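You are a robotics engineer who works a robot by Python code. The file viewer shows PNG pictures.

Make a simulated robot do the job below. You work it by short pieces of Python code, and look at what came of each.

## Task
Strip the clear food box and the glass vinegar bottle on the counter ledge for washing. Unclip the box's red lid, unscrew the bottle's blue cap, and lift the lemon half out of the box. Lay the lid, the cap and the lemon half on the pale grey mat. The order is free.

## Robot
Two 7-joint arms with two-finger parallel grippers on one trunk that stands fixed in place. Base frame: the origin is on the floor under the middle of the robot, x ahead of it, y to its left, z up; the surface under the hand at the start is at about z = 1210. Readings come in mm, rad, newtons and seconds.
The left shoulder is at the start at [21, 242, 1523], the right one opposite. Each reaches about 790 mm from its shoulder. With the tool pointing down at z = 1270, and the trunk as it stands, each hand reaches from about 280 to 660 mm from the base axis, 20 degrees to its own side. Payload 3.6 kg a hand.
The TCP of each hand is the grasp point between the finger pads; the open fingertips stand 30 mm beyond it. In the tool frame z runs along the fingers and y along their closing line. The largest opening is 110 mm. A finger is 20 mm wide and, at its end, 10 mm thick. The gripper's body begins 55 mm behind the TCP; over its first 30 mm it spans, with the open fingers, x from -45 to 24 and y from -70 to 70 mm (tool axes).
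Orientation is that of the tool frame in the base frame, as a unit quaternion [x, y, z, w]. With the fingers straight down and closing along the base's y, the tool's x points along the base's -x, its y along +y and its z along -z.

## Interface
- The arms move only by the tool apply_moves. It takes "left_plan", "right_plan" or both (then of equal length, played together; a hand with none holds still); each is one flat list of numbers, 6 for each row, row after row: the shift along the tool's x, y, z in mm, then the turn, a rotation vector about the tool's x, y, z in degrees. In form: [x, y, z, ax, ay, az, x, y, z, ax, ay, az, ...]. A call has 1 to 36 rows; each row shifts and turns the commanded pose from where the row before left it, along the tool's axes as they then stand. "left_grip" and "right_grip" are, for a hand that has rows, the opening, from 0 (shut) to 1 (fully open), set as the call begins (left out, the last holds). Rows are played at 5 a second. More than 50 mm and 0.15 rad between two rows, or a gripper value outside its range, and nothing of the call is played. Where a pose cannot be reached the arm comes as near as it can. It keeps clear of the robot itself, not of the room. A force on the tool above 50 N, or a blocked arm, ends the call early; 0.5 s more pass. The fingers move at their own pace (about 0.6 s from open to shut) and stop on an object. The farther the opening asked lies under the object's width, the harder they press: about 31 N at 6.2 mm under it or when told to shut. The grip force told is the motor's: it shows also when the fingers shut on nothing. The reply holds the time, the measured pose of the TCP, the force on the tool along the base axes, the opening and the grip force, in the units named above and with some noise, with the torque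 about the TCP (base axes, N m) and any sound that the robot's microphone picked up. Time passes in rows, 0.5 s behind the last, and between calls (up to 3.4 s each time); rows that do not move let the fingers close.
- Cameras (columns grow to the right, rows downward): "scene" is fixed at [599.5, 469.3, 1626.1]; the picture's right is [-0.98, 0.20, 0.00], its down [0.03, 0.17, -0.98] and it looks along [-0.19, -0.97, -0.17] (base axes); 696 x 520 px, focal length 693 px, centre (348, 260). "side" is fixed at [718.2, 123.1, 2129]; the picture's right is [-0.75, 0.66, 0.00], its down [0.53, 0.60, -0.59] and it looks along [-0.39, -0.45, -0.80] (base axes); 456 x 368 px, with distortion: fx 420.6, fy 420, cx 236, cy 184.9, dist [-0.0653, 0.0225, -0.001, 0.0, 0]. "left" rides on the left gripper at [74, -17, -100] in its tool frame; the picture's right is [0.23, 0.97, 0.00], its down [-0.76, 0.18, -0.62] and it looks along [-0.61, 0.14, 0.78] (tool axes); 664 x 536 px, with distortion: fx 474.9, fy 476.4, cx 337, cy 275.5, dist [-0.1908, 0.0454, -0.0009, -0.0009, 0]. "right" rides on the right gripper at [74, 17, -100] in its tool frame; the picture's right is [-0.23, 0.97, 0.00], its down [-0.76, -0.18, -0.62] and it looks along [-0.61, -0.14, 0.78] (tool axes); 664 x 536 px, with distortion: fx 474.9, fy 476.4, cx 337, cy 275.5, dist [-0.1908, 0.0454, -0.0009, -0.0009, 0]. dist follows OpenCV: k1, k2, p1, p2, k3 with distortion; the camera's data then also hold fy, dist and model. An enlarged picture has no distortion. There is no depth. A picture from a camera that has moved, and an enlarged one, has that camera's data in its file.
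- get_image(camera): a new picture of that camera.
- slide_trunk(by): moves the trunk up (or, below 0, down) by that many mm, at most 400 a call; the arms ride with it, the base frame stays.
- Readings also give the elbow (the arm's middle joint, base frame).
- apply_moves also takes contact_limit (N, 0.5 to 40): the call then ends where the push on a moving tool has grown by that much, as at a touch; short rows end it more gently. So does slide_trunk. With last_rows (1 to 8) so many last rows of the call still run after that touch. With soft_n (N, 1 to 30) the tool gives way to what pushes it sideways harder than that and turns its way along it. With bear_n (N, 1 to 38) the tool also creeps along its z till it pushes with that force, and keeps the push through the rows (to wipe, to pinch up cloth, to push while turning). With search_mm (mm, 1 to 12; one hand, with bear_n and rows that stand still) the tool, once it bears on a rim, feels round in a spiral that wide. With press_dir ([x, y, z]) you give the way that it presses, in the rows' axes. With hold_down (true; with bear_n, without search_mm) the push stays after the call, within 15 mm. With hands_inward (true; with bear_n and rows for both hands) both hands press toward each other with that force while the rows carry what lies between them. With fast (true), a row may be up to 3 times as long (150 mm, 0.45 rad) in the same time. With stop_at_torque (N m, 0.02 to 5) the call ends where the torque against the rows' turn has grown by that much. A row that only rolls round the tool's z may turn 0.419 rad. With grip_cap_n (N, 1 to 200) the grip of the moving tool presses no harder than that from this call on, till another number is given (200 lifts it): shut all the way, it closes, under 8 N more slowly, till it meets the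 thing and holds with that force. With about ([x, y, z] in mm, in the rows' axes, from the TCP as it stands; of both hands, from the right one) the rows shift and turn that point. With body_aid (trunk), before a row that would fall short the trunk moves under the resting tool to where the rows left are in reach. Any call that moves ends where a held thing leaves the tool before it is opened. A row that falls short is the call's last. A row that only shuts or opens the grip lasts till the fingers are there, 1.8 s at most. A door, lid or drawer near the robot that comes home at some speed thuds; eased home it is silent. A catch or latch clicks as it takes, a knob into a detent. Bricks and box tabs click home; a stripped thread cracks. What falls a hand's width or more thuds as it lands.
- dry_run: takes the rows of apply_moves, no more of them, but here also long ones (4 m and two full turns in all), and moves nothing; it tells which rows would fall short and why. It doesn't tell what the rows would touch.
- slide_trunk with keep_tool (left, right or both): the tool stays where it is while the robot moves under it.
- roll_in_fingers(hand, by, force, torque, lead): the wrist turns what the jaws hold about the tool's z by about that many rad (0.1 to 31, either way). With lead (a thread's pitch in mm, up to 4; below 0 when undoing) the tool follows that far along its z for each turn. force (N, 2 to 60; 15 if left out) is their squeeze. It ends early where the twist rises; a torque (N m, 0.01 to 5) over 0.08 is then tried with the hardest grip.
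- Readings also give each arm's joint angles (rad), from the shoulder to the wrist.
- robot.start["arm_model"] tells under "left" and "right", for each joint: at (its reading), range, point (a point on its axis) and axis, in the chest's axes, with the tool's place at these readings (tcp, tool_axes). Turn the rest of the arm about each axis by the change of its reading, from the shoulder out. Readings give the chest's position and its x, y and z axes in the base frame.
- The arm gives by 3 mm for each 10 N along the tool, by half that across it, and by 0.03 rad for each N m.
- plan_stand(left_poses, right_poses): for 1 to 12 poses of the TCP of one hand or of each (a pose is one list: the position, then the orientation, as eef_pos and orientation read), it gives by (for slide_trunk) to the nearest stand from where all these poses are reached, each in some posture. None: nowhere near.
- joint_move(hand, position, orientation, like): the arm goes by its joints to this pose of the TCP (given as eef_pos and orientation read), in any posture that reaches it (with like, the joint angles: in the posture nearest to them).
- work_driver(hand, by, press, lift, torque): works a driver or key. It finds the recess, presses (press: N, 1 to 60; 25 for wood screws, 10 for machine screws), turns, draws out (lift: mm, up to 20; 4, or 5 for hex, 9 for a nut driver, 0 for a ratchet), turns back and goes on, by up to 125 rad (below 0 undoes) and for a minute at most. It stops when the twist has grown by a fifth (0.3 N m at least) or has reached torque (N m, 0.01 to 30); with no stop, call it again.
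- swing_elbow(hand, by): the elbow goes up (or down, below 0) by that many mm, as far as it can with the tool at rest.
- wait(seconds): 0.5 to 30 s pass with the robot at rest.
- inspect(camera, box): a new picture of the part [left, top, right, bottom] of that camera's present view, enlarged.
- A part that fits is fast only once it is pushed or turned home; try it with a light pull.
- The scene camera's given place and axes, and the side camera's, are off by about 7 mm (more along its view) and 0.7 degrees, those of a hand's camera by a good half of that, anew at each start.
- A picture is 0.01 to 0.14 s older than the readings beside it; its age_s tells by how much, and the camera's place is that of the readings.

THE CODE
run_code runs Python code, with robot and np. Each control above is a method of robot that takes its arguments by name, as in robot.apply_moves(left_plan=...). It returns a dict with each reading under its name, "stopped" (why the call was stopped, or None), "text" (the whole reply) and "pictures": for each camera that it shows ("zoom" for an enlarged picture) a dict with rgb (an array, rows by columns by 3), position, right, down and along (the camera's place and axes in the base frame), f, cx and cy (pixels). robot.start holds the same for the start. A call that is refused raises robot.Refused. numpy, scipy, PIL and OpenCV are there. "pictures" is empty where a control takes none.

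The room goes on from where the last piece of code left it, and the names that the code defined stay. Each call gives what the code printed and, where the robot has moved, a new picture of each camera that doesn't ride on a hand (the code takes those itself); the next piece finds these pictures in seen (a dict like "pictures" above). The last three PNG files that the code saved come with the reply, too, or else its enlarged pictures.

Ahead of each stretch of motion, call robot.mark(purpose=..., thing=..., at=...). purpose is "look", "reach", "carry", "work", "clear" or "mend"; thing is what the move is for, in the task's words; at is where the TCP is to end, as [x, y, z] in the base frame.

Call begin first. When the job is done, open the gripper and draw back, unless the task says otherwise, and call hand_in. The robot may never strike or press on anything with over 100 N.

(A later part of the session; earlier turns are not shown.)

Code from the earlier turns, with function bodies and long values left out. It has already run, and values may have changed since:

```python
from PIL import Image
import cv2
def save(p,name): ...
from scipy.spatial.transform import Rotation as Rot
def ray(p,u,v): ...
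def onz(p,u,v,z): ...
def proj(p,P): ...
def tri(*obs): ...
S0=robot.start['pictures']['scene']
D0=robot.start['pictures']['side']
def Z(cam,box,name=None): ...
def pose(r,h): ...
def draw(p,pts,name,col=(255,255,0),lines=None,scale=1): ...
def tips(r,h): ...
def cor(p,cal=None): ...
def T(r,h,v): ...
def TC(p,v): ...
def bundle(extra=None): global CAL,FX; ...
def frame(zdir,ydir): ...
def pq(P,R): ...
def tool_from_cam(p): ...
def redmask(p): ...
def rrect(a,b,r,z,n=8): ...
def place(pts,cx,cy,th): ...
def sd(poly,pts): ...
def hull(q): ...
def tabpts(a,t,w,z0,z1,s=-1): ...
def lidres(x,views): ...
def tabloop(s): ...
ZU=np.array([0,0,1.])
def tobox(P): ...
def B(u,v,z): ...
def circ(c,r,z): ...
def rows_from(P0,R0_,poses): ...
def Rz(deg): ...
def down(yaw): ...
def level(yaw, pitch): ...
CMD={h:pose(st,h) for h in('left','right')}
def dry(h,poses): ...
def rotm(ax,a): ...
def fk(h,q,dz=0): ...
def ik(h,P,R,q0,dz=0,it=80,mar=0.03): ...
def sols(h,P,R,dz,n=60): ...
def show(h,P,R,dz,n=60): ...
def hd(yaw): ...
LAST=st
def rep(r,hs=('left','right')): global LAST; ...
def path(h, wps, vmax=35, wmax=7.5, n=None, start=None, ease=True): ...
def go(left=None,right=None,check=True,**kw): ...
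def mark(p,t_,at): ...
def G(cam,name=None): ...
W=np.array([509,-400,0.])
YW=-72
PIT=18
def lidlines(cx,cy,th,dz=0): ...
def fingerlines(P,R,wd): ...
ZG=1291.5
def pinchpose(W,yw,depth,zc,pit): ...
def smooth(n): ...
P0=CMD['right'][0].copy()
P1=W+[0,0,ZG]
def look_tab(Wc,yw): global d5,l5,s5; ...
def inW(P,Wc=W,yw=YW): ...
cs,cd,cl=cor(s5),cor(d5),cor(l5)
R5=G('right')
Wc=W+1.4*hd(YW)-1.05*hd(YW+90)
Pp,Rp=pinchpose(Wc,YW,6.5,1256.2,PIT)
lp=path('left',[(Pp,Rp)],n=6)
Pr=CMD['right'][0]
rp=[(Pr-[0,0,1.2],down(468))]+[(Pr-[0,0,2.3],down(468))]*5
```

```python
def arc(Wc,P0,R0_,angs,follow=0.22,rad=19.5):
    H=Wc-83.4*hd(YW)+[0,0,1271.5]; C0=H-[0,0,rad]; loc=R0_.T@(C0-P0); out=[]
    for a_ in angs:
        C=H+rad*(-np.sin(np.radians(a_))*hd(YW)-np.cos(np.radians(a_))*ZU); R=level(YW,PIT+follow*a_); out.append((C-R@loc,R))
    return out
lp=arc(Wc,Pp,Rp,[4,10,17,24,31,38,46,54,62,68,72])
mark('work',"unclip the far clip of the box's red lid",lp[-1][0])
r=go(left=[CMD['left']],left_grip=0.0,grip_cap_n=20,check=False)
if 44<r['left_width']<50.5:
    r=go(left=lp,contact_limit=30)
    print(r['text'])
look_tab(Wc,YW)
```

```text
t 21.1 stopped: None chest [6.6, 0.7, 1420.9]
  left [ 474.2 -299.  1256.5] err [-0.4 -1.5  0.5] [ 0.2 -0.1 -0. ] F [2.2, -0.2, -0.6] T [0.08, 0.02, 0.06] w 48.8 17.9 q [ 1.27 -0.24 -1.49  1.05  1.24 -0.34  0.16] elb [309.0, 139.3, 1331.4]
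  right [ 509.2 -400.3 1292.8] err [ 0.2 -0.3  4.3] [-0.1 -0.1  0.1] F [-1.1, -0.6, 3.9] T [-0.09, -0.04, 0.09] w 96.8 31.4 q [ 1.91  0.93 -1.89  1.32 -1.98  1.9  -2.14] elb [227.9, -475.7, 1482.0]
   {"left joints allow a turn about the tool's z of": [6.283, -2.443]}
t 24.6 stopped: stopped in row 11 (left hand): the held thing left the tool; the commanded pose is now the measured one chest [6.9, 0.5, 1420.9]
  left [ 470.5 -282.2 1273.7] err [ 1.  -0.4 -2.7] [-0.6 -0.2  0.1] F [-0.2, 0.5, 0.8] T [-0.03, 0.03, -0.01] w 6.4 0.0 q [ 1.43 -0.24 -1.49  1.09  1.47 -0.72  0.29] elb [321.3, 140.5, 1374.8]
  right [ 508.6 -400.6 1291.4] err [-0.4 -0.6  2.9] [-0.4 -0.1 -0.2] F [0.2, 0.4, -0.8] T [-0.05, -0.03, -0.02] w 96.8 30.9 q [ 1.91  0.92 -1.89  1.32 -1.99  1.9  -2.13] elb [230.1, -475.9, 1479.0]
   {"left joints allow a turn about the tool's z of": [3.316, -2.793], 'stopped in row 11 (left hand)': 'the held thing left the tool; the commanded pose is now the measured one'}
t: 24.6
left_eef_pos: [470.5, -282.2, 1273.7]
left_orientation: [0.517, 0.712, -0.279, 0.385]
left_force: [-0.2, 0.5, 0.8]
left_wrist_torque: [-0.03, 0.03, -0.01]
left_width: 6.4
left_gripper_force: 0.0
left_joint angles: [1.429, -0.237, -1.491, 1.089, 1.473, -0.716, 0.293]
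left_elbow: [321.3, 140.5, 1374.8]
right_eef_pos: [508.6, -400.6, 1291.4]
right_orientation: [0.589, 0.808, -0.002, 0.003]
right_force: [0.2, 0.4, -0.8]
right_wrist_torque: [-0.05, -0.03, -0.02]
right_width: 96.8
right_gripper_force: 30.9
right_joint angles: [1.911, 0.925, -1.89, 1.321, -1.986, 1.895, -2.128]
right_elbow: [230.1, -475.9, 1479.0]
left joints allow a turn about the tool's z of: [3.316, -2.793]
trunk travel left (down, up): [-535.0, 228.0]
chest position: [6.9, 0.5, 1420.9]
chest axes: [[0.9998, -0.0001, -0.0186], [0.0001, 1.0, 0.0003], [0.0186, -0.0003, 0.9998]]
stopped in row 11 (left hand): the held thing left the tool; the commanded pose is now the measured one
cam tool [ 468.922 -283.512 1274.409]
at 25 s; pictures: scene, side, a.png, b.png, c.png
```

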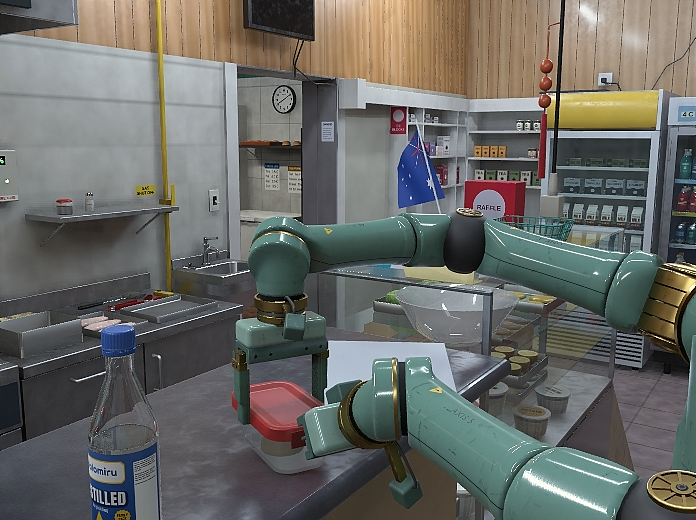

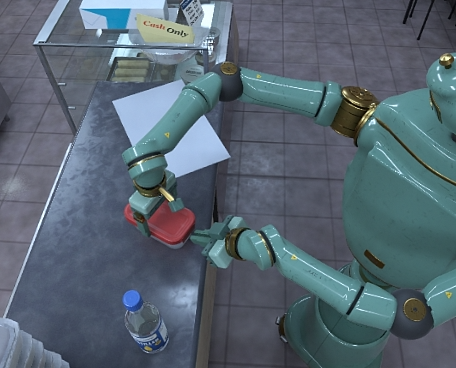

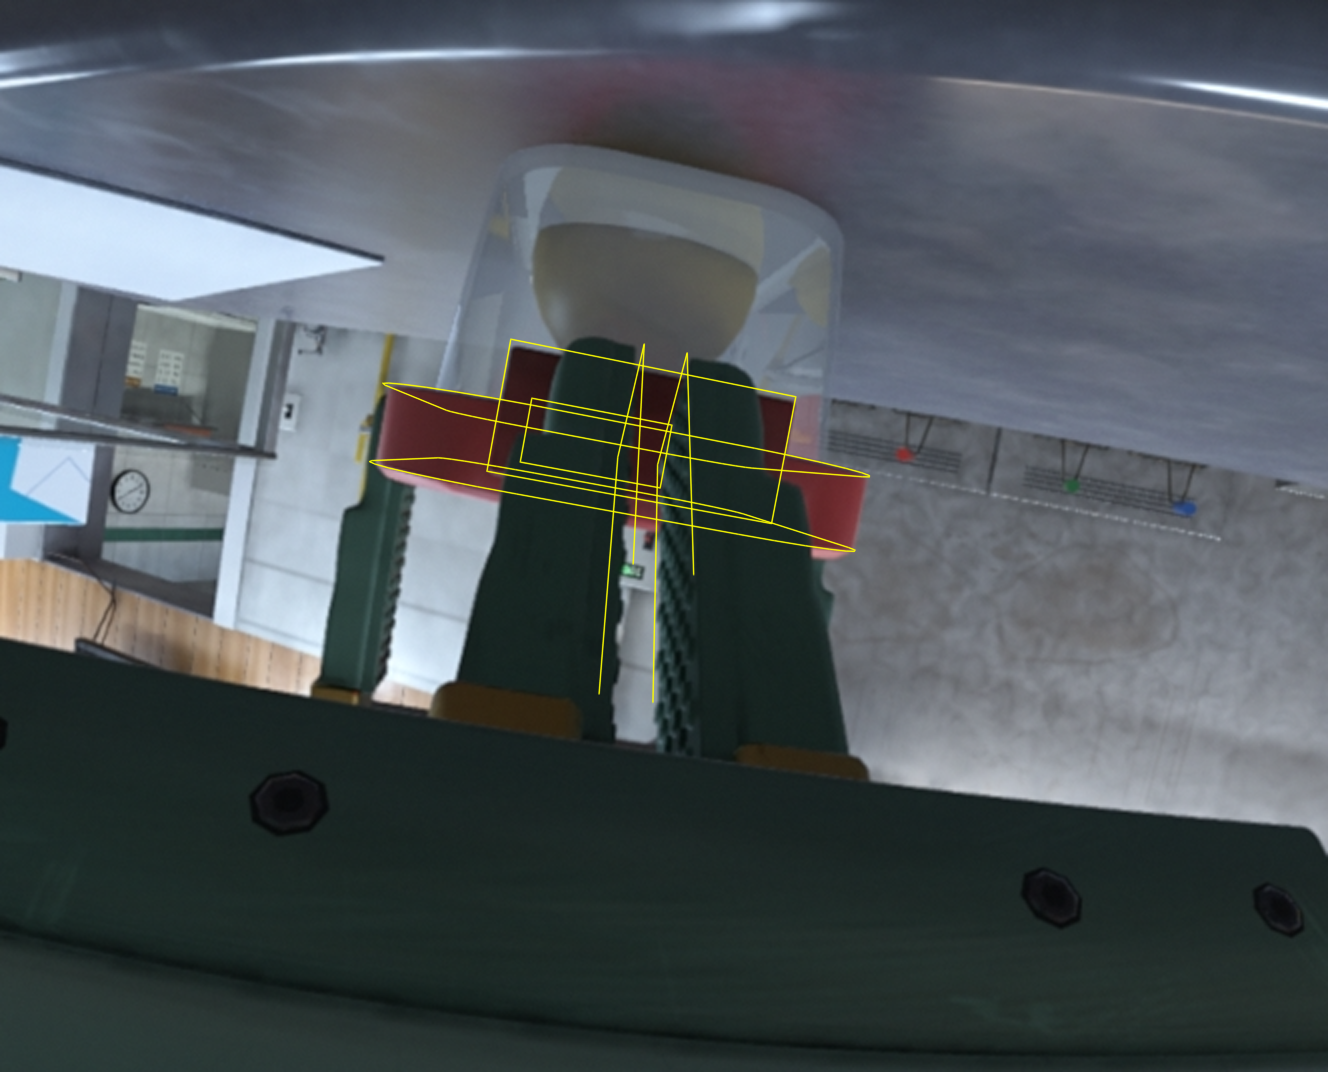

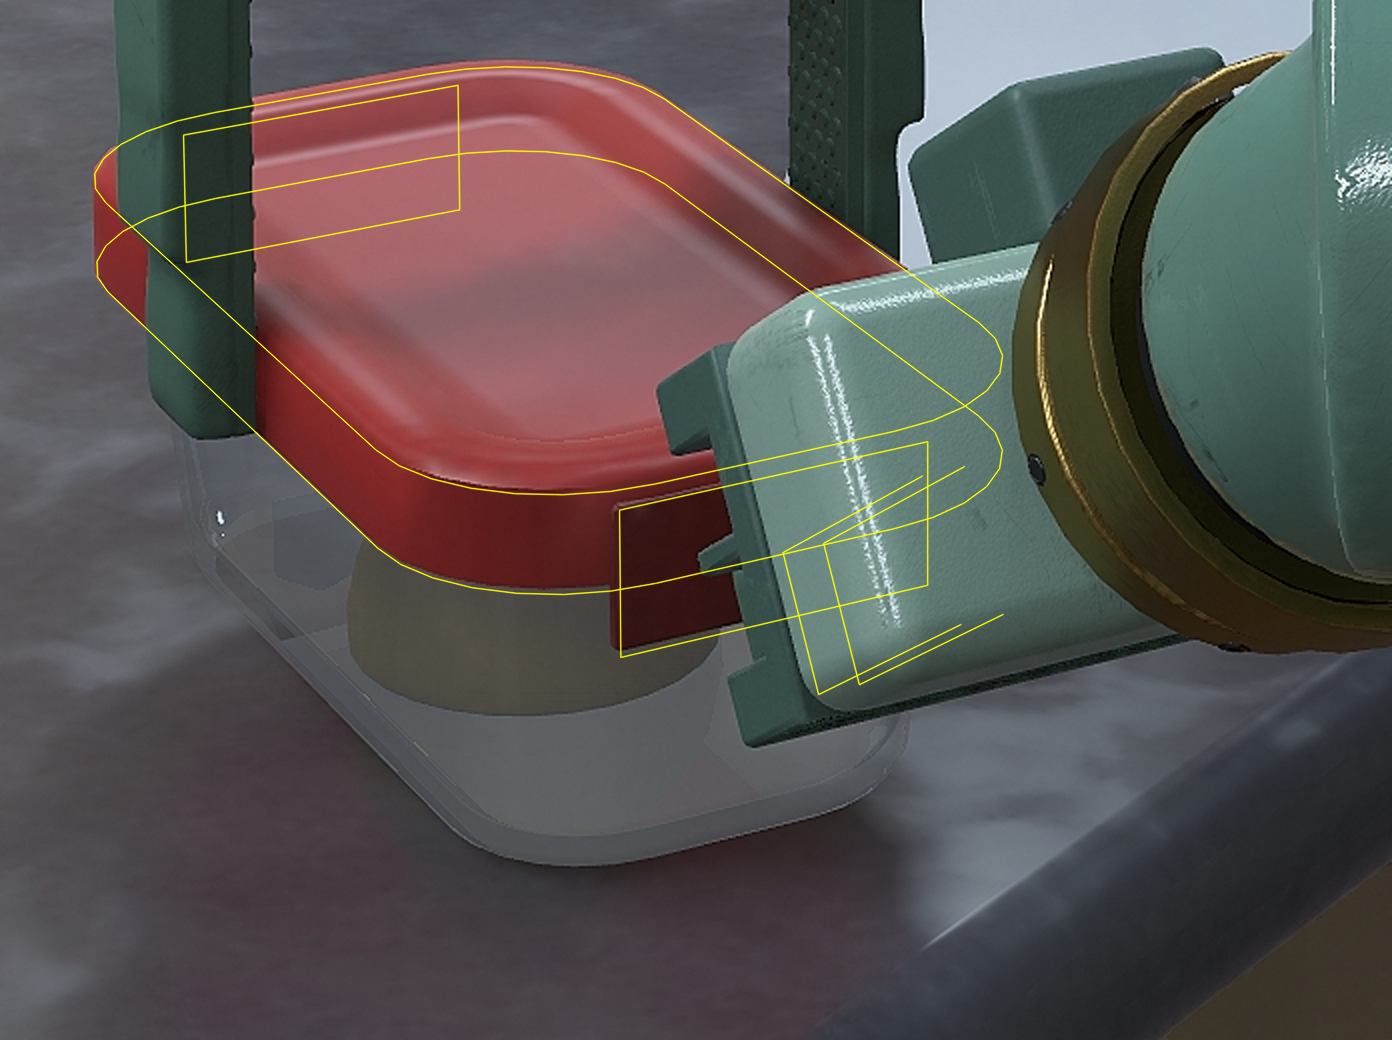

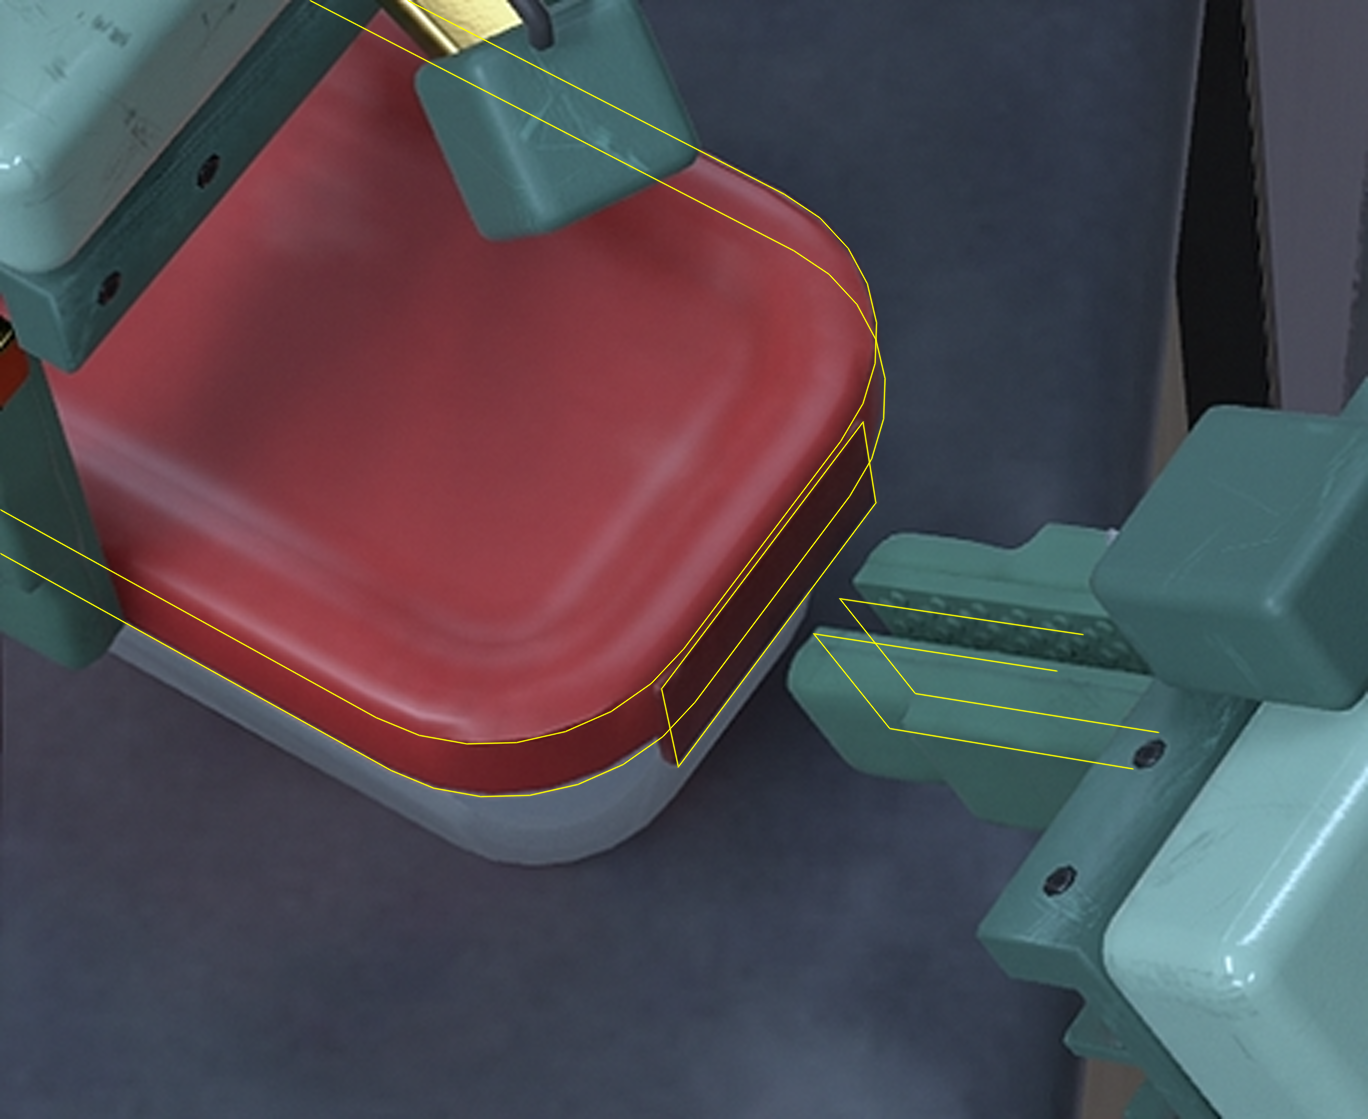

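```python
CMD['right']=pose(LAST,'right')
PIT=12
Pp,Rp=pinchpose(Wc,YW,8.8,1257.0,PIT)
mark('mend',"pinch the far clip of the box's red lid anew",Pp)
lp=path('left',[pinchpose(Wc,YW,-6,1257.0,PIT+1)],n=4,ease=False)+[pinchpose(Wc,YW,dd,1257.0,PIT) for dd in(-2,2,5,7,8,8.8)]
Pr=CMD['right'][0]; rp=[(Pr-[0,0,1.2],down(468))]*len(lp)
r=go(left=lp,right=rp,left_grip=0.54,contact_limit=7,grip_cap_n=200)
look_tab(Wc,YW)
```

```text
t 26.8 stopped: None chest [6.8, 0.7, 1420.9]
  left [ 475.  -298.6 1254.9] err [-0.4  1.3  1.4] [-0.1  0.1  0. ] F [0.0, -0.5, -0.4] T [-0.04, 0.05, -0.01] w 59.8 0.2 q [ 1.24 -0.22 -1.52  1.05  1.13 -0.18  0.18] elb [306.8, 145.6, 1323.3]
  right [ 509.2 -400.8 1291.4] err [ 0.6 -0.2  1.2] [-0.3 -0.2 -0. ] F [0.7, 0.7, 1.4] T [-0.21, -0.02, 0.03] w 96.8 30.4 q [ 1.91  0.93 -1.89  1.32 -1.98  1.89 -2.13] elb [229.5, -474.0, 1480.2]
   {"left joints allow a turn about the tool's z of": [6.283, -2.094], "right joints allow a turn about the tool's z of": [5.411, -0.873]}
cam tool [ 473.785 -300.087 1254.281]
at 27 s; pictures: scene, side, a.png, b.png, c.png
```

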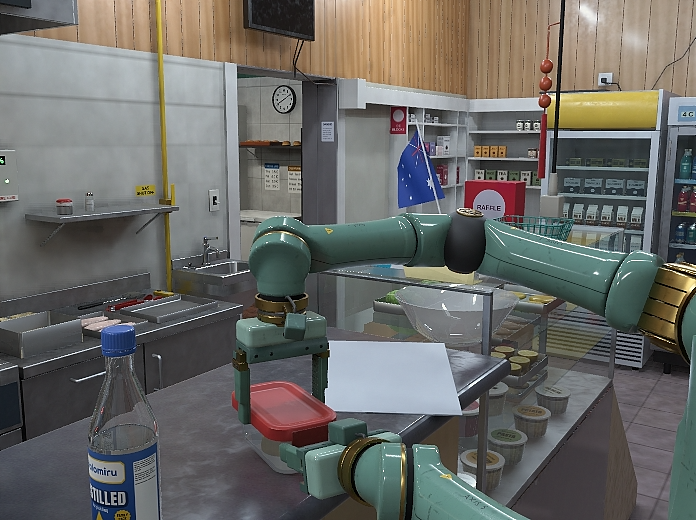

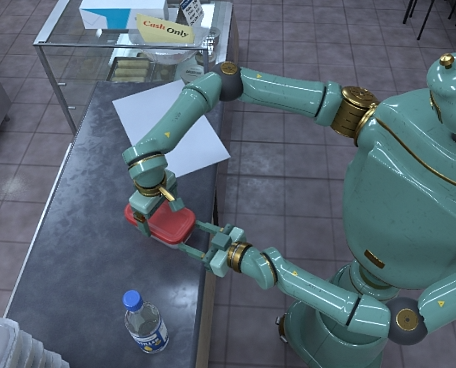

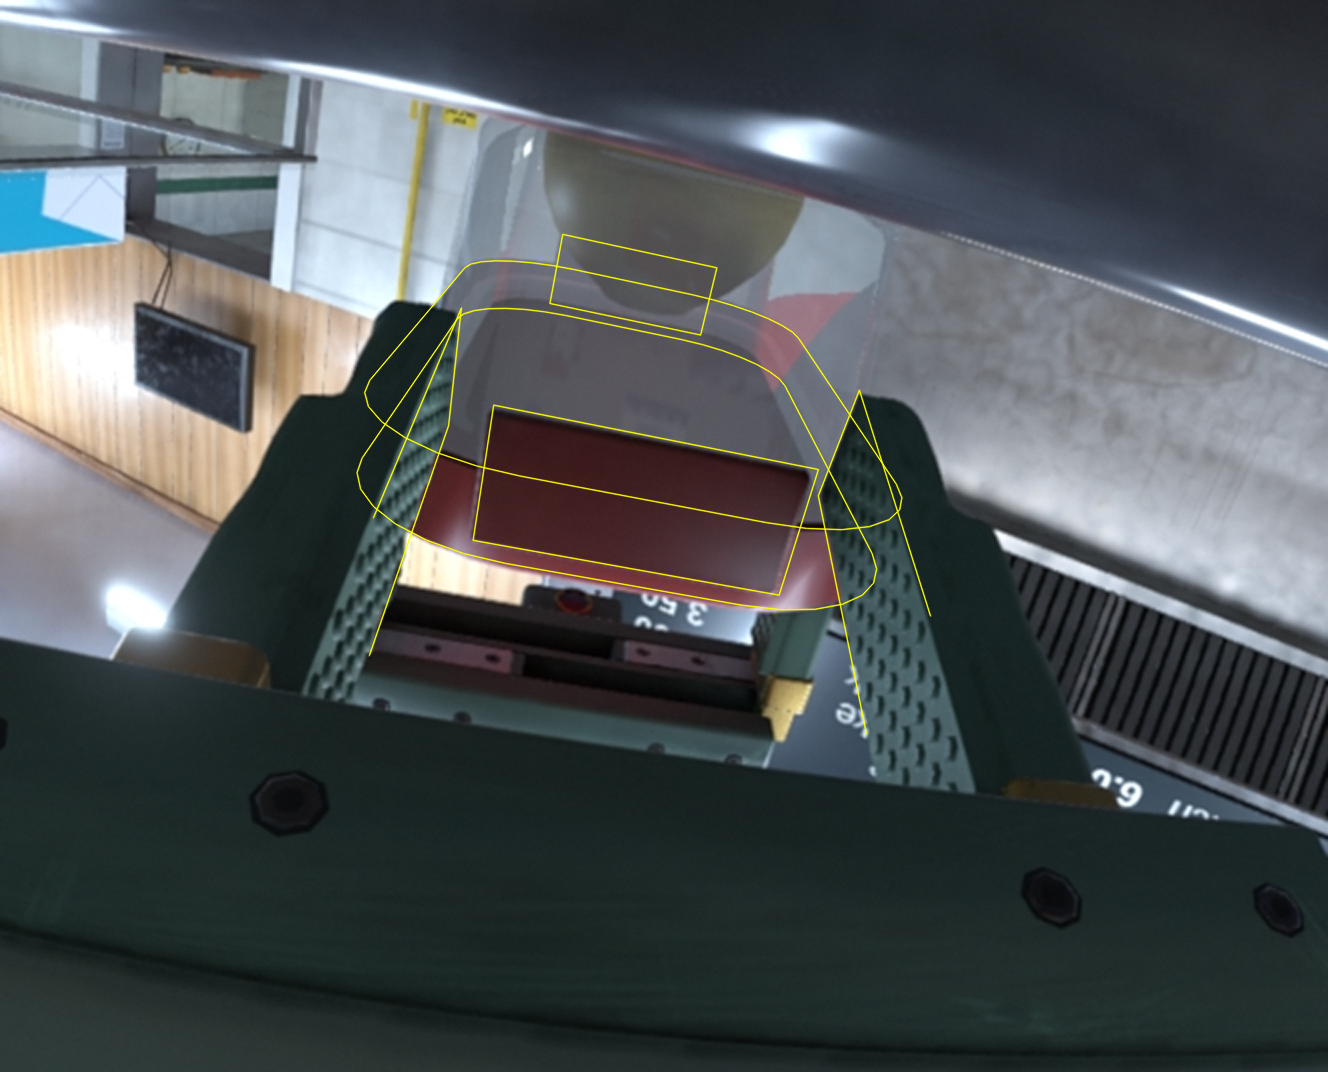

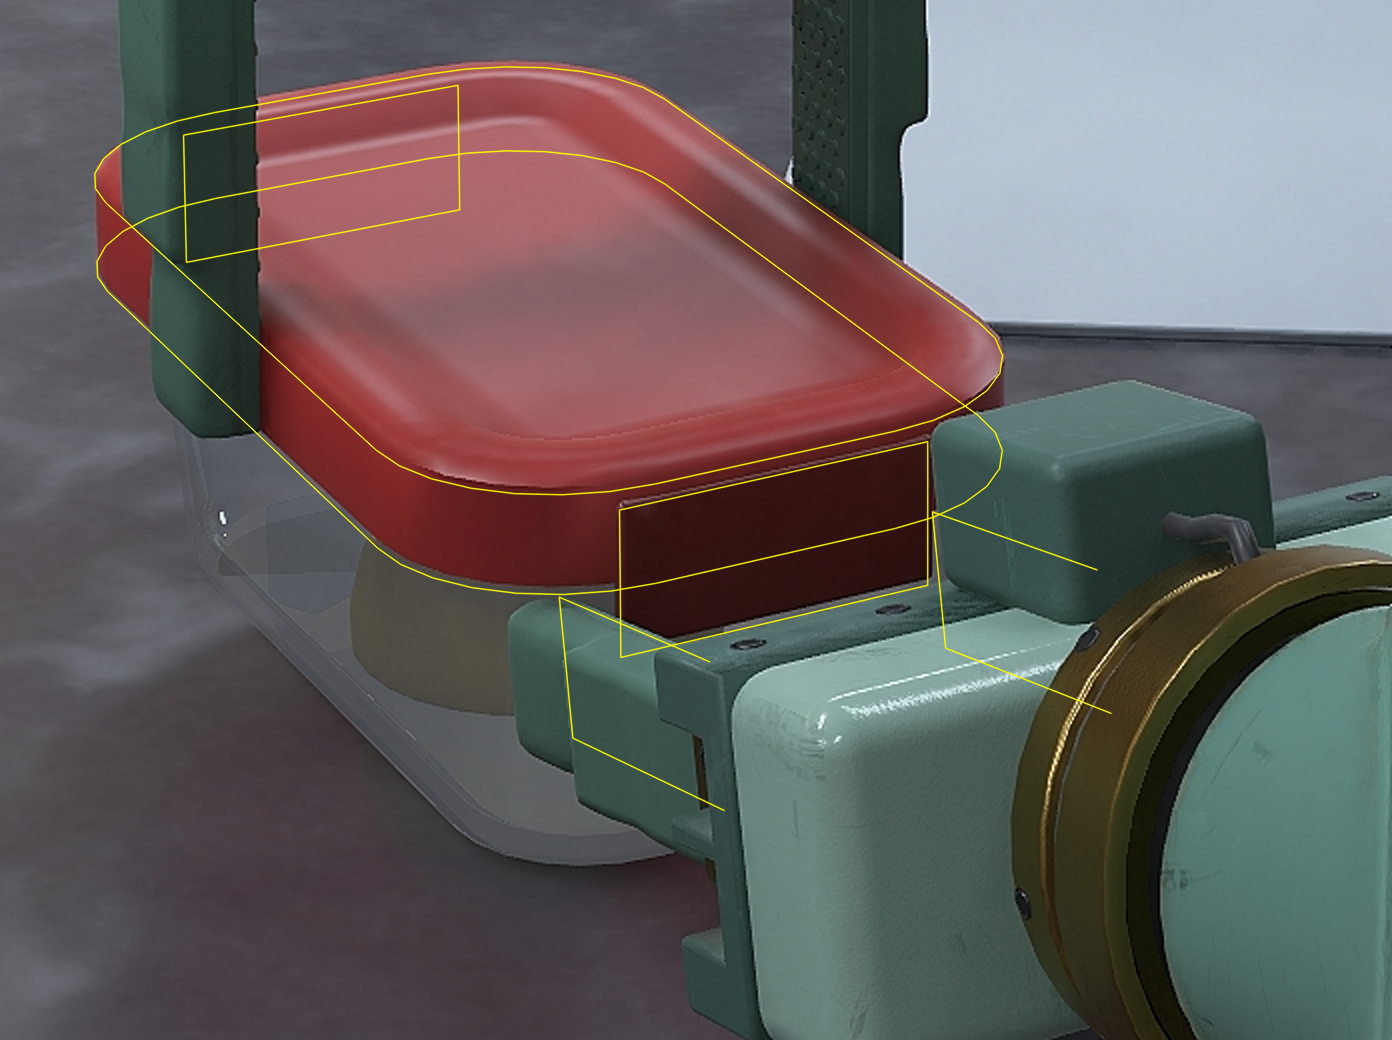

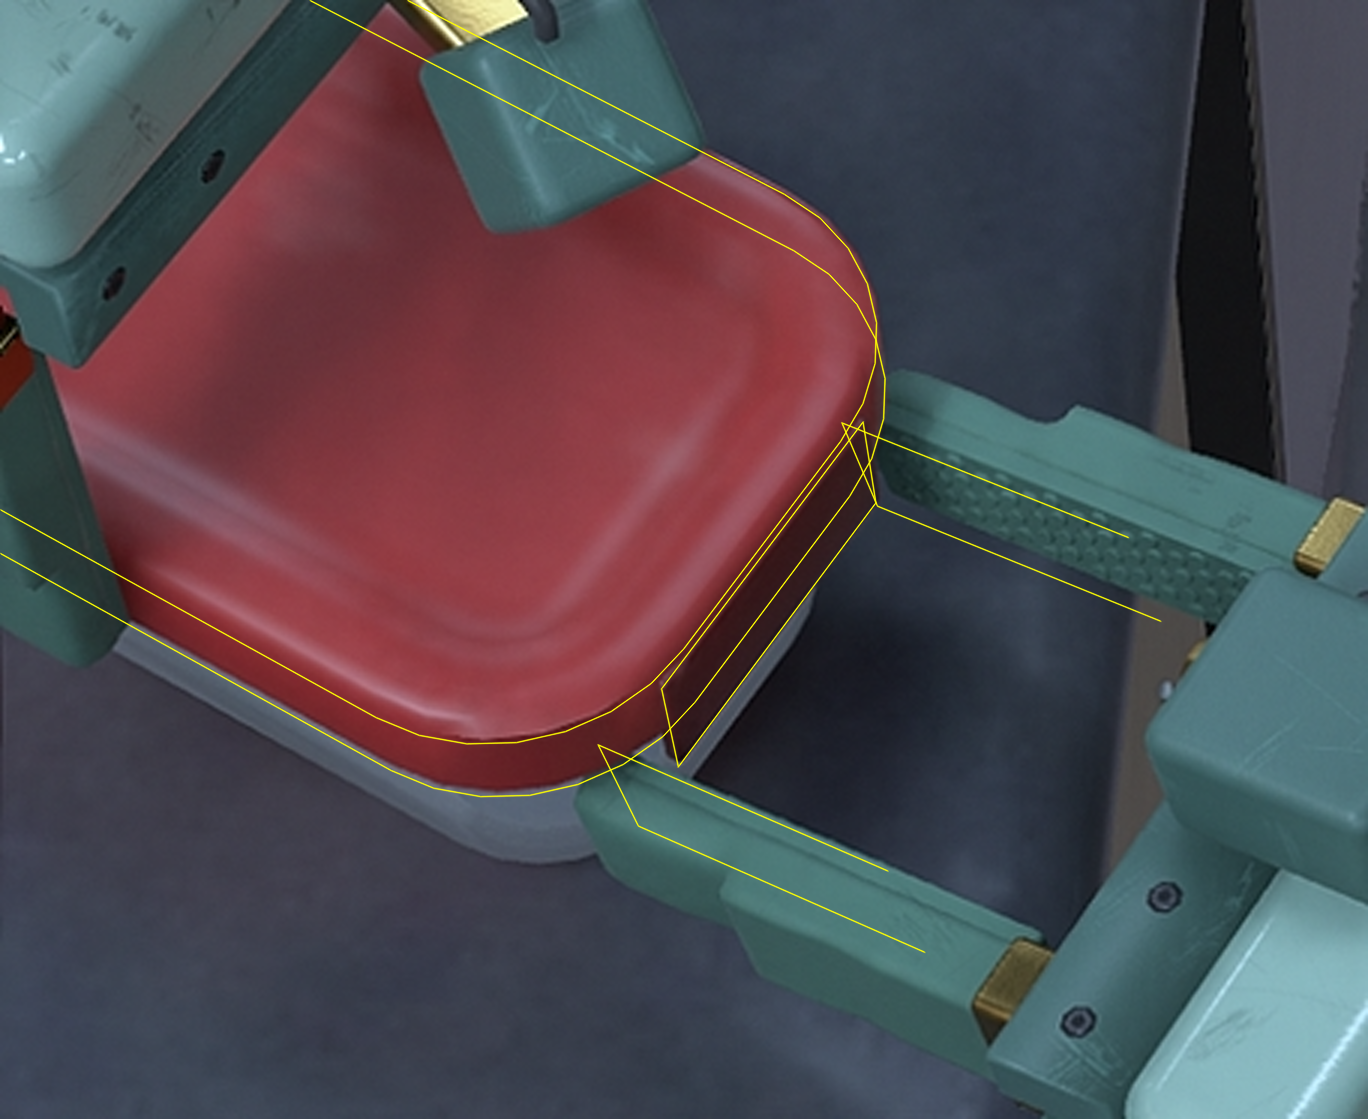

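```python
def lshift(du,dz=0,dv=0,n=1):
    P,R=CMD['left']; return [(P+(du*hd(YW)+dv*hd(YW+90)+dz*ZU)*(i+1)/n,R) for i in range(n)]
def FW(r):
    for h in('left','right'):
        F=np.array(r[h+'_force']); Tq=np.array(r[h+'_wrist_torque']); print(h,'F(u,v,z)',np.round([F@hd(YW),F@hd(YW+90),F[2]],1),'Tv',round(Tq@hd(YW+90),2))
r=go(left=lshift(1.5),contact_limit=7)
r=go(left=[CMD['left']],left_grip=0.0,grip_cap_n=200,check=False); FW(r)
mark('work',"unclip the far clip of the box's red lid",CMD['left'][0]-18*hd(YW)+[0,0,12])
if 44<r['left_width']<50.5:
    r=go(left=lshift(-6,0,0,3),contact_limit=35); FW(r)
look_tab(Wc,YW)
```

```text
t 27.5 stopped: None chest [6.8, 0.9, 1420.9]
  left [ 475.1 -300.  1255.1] err [-0.7  1.3  1.6] [0.1 0.2 0.1] F [-0.4, -0.7, 0.1] T [-0.05, -0.01, 0.01] w 59.8 0.0 q [ 1.25 -0.23 -1.52  1.05  1.14 -0.17  0.18] elb [308.0, 145.5, 1327.4]
  right [ 509.2 -400.8 1291.4] err [ 0.6 -0.2  1.2] [-0.3 -0.2 -0. ] F [0.2, -0.5, 1.8] T [-0.21, 0.0, 0.04] w 96.8 31.3 q [ 1.91  0.93 -1.89  1.32 -1.99  1.89 -2.13] elb [229.5, -474.0, 1480.2]
   {"left joints allow a turn about the tool's z of": [6.283, -2.094]}
t 28.5 stopped: None chest [6.5, 1.0, 1420.9]
  left [ 475.6 -299.8 1255.1] err [-0.2  1.5  1.6] [0.1 0.2 0.3] F [-0.5, 3.2, 0.3] T [-0.04, 0.0, -0.04] w 48.9 31.2 q [ 1.24 -0.23 -1.52  1.04  1.13 -0.18  0.18] elb [306.4, 143.0, 1318.8]
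  right [ 507.8 -401.4 1291.3] err [-0.8 -0.8  1.1] [-0.3 -0.2  0.1] F [-0.7, -1.1, 2.0] T [-0.21, 0.06, 0.2] w 96.8 31.2 q [ 1.91  0.93 -1.89  1.32 -1.99  1.9  -2.13] elb [227.5, -475.7, 1479.4]
   {"left joints allow a turn about the tool's z of": [6.283, -2.094]}
left F(u,v,z) [-3.2  0.5  0.3] Tv -0.04
right F(u,v,z) [ 0.8 -1.   2. ] Tv -0.18
t 29.5 stopped: None chest [6.6, 0.5, 1420.9]
  left [ 473.5 -297.3 1255.9] err [-0.5 -1.7  2.4] [0.3 0.4 0.4] F [6.6, -7.8, -0.3] T [0.06, 0.04, 0.14] w 48.9 31.3 q [ 1.22 -0.22 -1.48  1.07  1.08 -0.22  0.2 ] elb [304.3, 144.9, 1316.7]
  right [ 507.4 -398.1 1292.2] err [-1.2  2.5  2. ] [-0.2 -0.   0.4] F [-5.7, 5.6, 2.4] T [-0.21, 0.07, 0.26] w 96.8 31.2 q [ 1.91  0.93 -1.89  1.33 -1.98  1.9  -2.13] elb [227.5, -475.7, 1479.4]
   {"left joints allow a turn about the tool's z of": [6.283, -1.92]}
left F(u,v,z) [ 9.5  3.9 -0.3] Tv 0.07
right F(u,v,z) [-7.1 -3.7  2.4] Tv -0.18
cam tool [ 472.968 -296.791 1256.299]
at 29 s; pictures: scene, side, a.png, b.png, c.png
```

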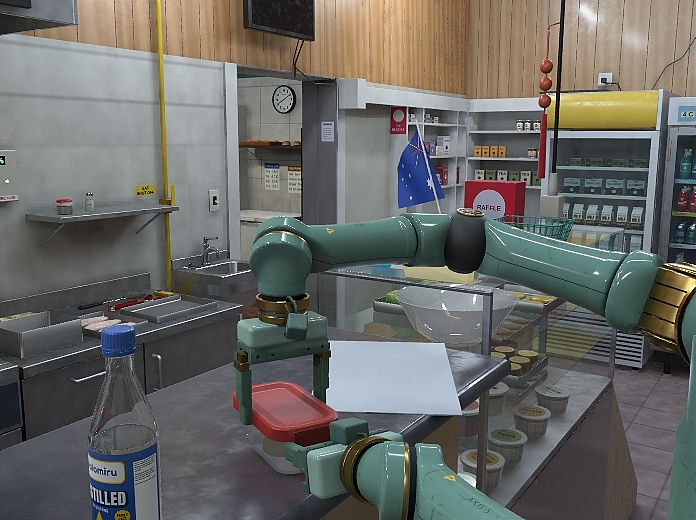

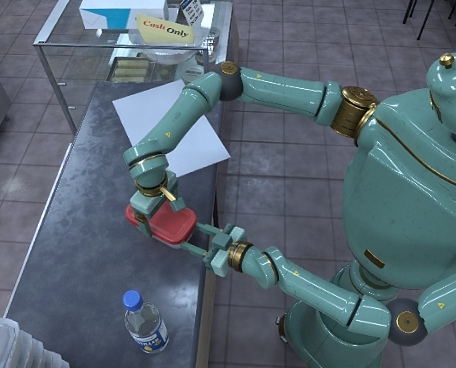

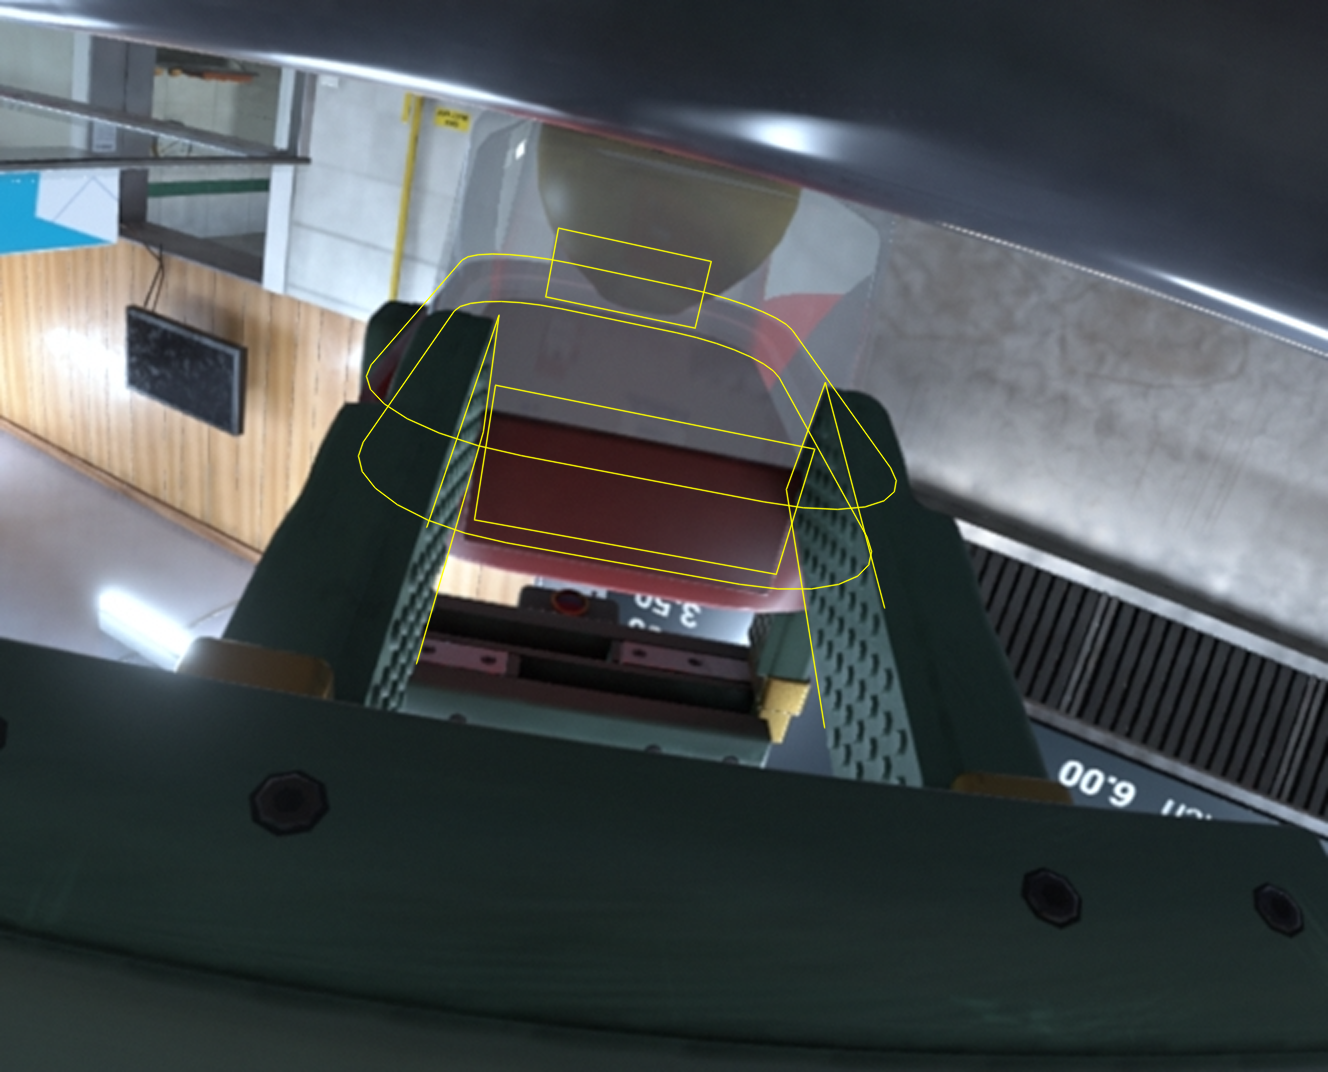

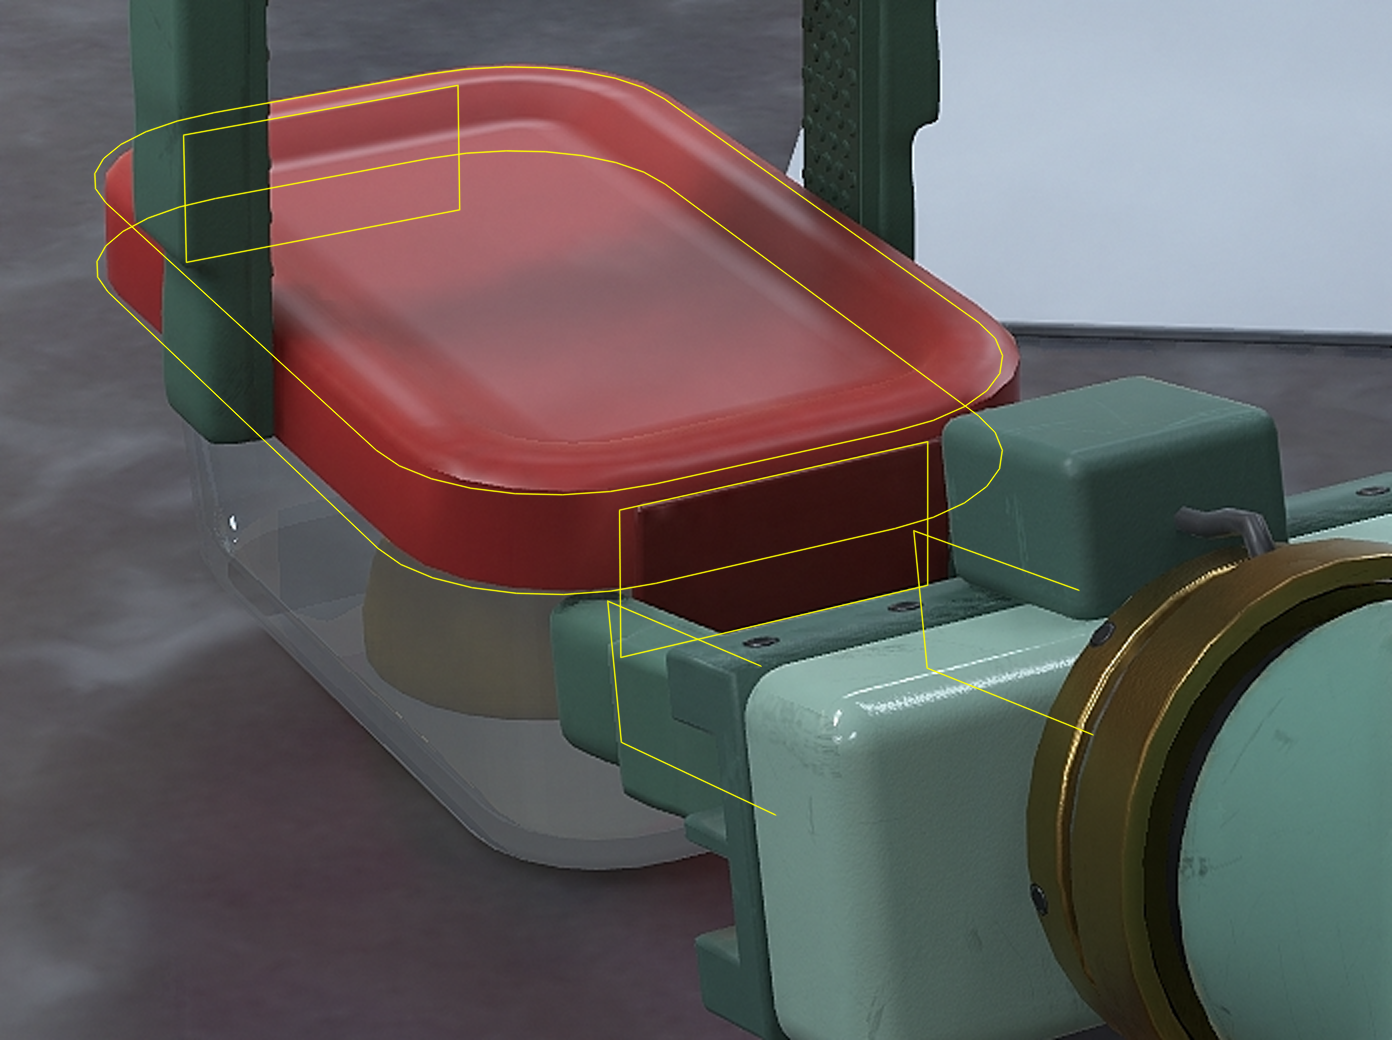

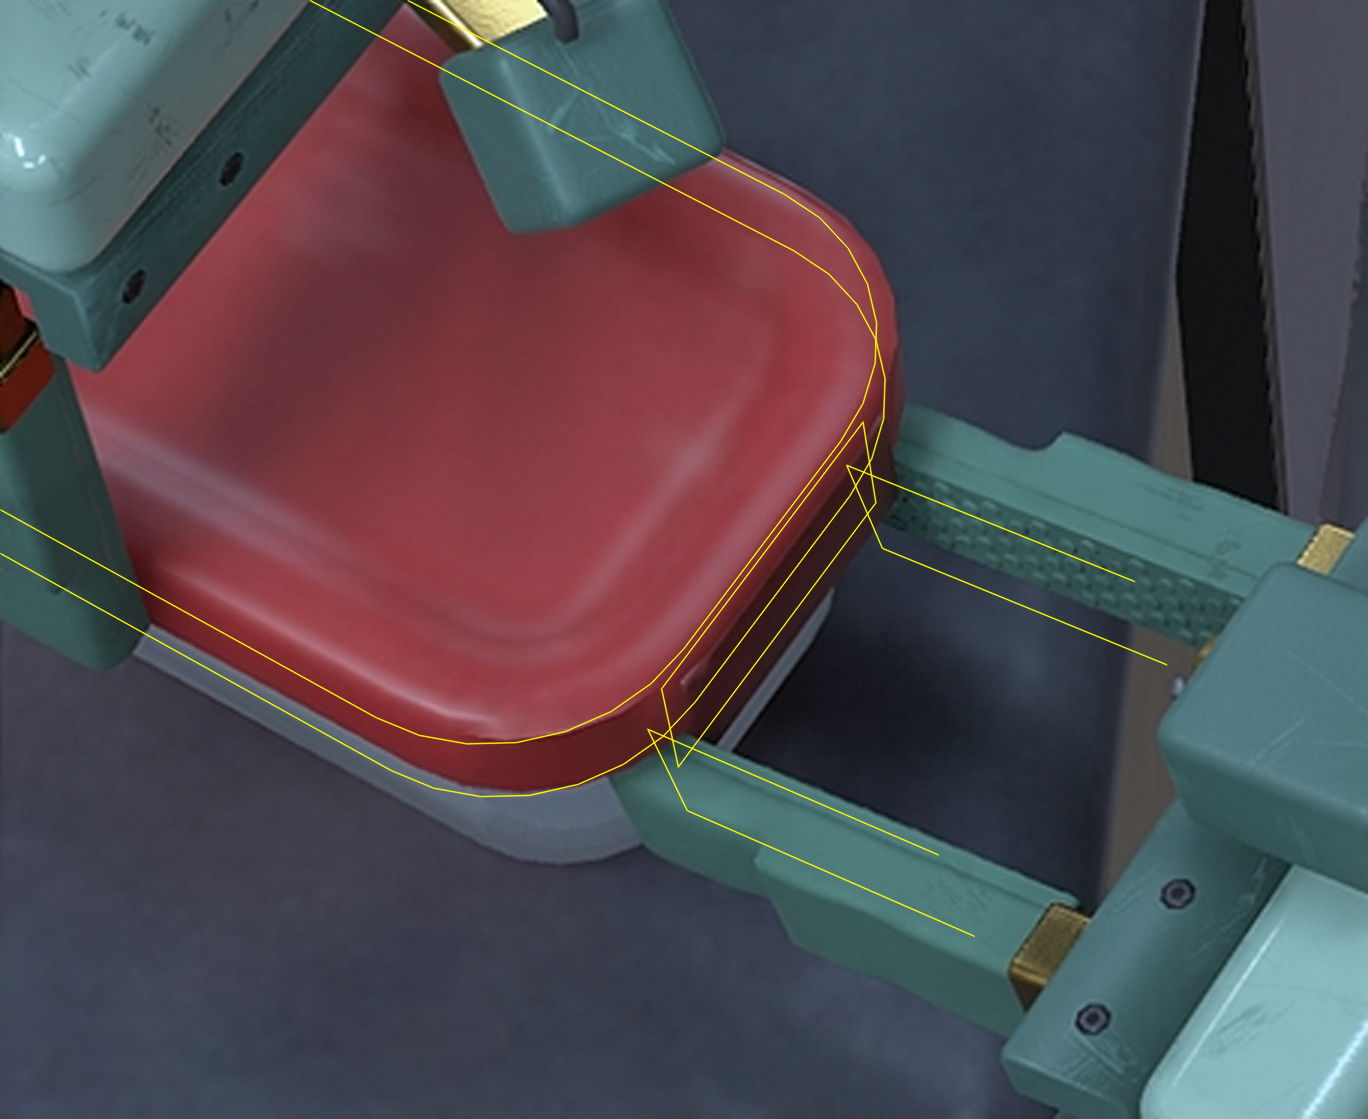

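```python
LOC=np.array([-1.8,0,23.5])  # pinched point of the clip in the left tool frame
def lstep(du,dz=0,dp=0,dv=0,n=2,start=None):
    P,R=start or CMD['left']; C=P+R@LOC; out=[]
    for i in range(n):
        s_=(i+1)/n; Rn=Rot.from_rotvec(hd(YW+90)*np.radians(dp*s_)).as_matrix()@R
        out.append((C+(du*hd(YW)+dv*hd(YW+90)+dz*ZU)*s_-Rn@LOC,Rn))
    return out
print(lstep(0,0,3)[-1][1][:,2], CMD['left'][1][:,2])
def look2():
    global l6,s6,d6
    l6=Z('left',[180,130,470,360]); Image.fromarray(l6['rgb'][::-1,::-1]).save('a.png')
    s6=Z('scene',[260,405,360,480],'b.png')
    d6=Z('side',[150,205,226,267]); draw(d6,None,'c.png',scale=2)
look2(); prev=(l6,s6,d6)
r=go(left=lstep(-4,0,3,0.7),contact_limit=35); FW(r)
look2()
def cmp():
    Image.fromarray(np.hstack([prev[0]['rgb'][::-1,::-1],l6['rgb'][::-1,::-1]])).save('a.png')
    Image.fromarray(np.hstack([prev[1]['rgb'],s6['rgb']])).save('b.png')
    Image.fromarray(cv2.resize(np.hstack([prev[2]['rgb'],d6['rgb']]),None,fx=1.5,fy=1.5,interpolation=cv2.INTER_CUBIC)).save('c.png')
cmp()
```

```text
[ 0.298 -0.919 -0.259] [ 0.302 -0.93  -0.208]
t 30.2 stopped: None chest [6.5, 0.7, 1421.0]
  left [ 472.7 -296.  1257.5] err [-0.8 -4.2  2.8] [-0.5  0.2  0.3] F [9.2, -13.0, 1.5] T [-0.18, 0.01, 0.26] w 48.9 31.5 q [ 1.24 -0.21 -1.49  1.09  1.12 -0.27  0.22] elb [305.9, 149.7, 1321.8]
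  right [ 506.7 -396.4 1291.8] err [-1.9  4.2  1.6] [0.2 0.1 0.4] F [-8.8, 11.4, 3.3] T [-0.07, 0.06, 0.2] w 96.9 30.6 q [ 1.91  0.93 -1.89  1.33 -1.98  1.9  -2.13] elb [227.1, -472.8, 1480.2]
   {"left joints allow a turn about the tool's z of": [6.283, -2.094]}
left F(u,v,z) [15.2  4.7  1.5] Tv -0.17
right F(u,v,z) [-13.6  -4.8   3.3] Tv -0.05
at 30 s; pictures: scene, side, a.png, b.png, c.png
```

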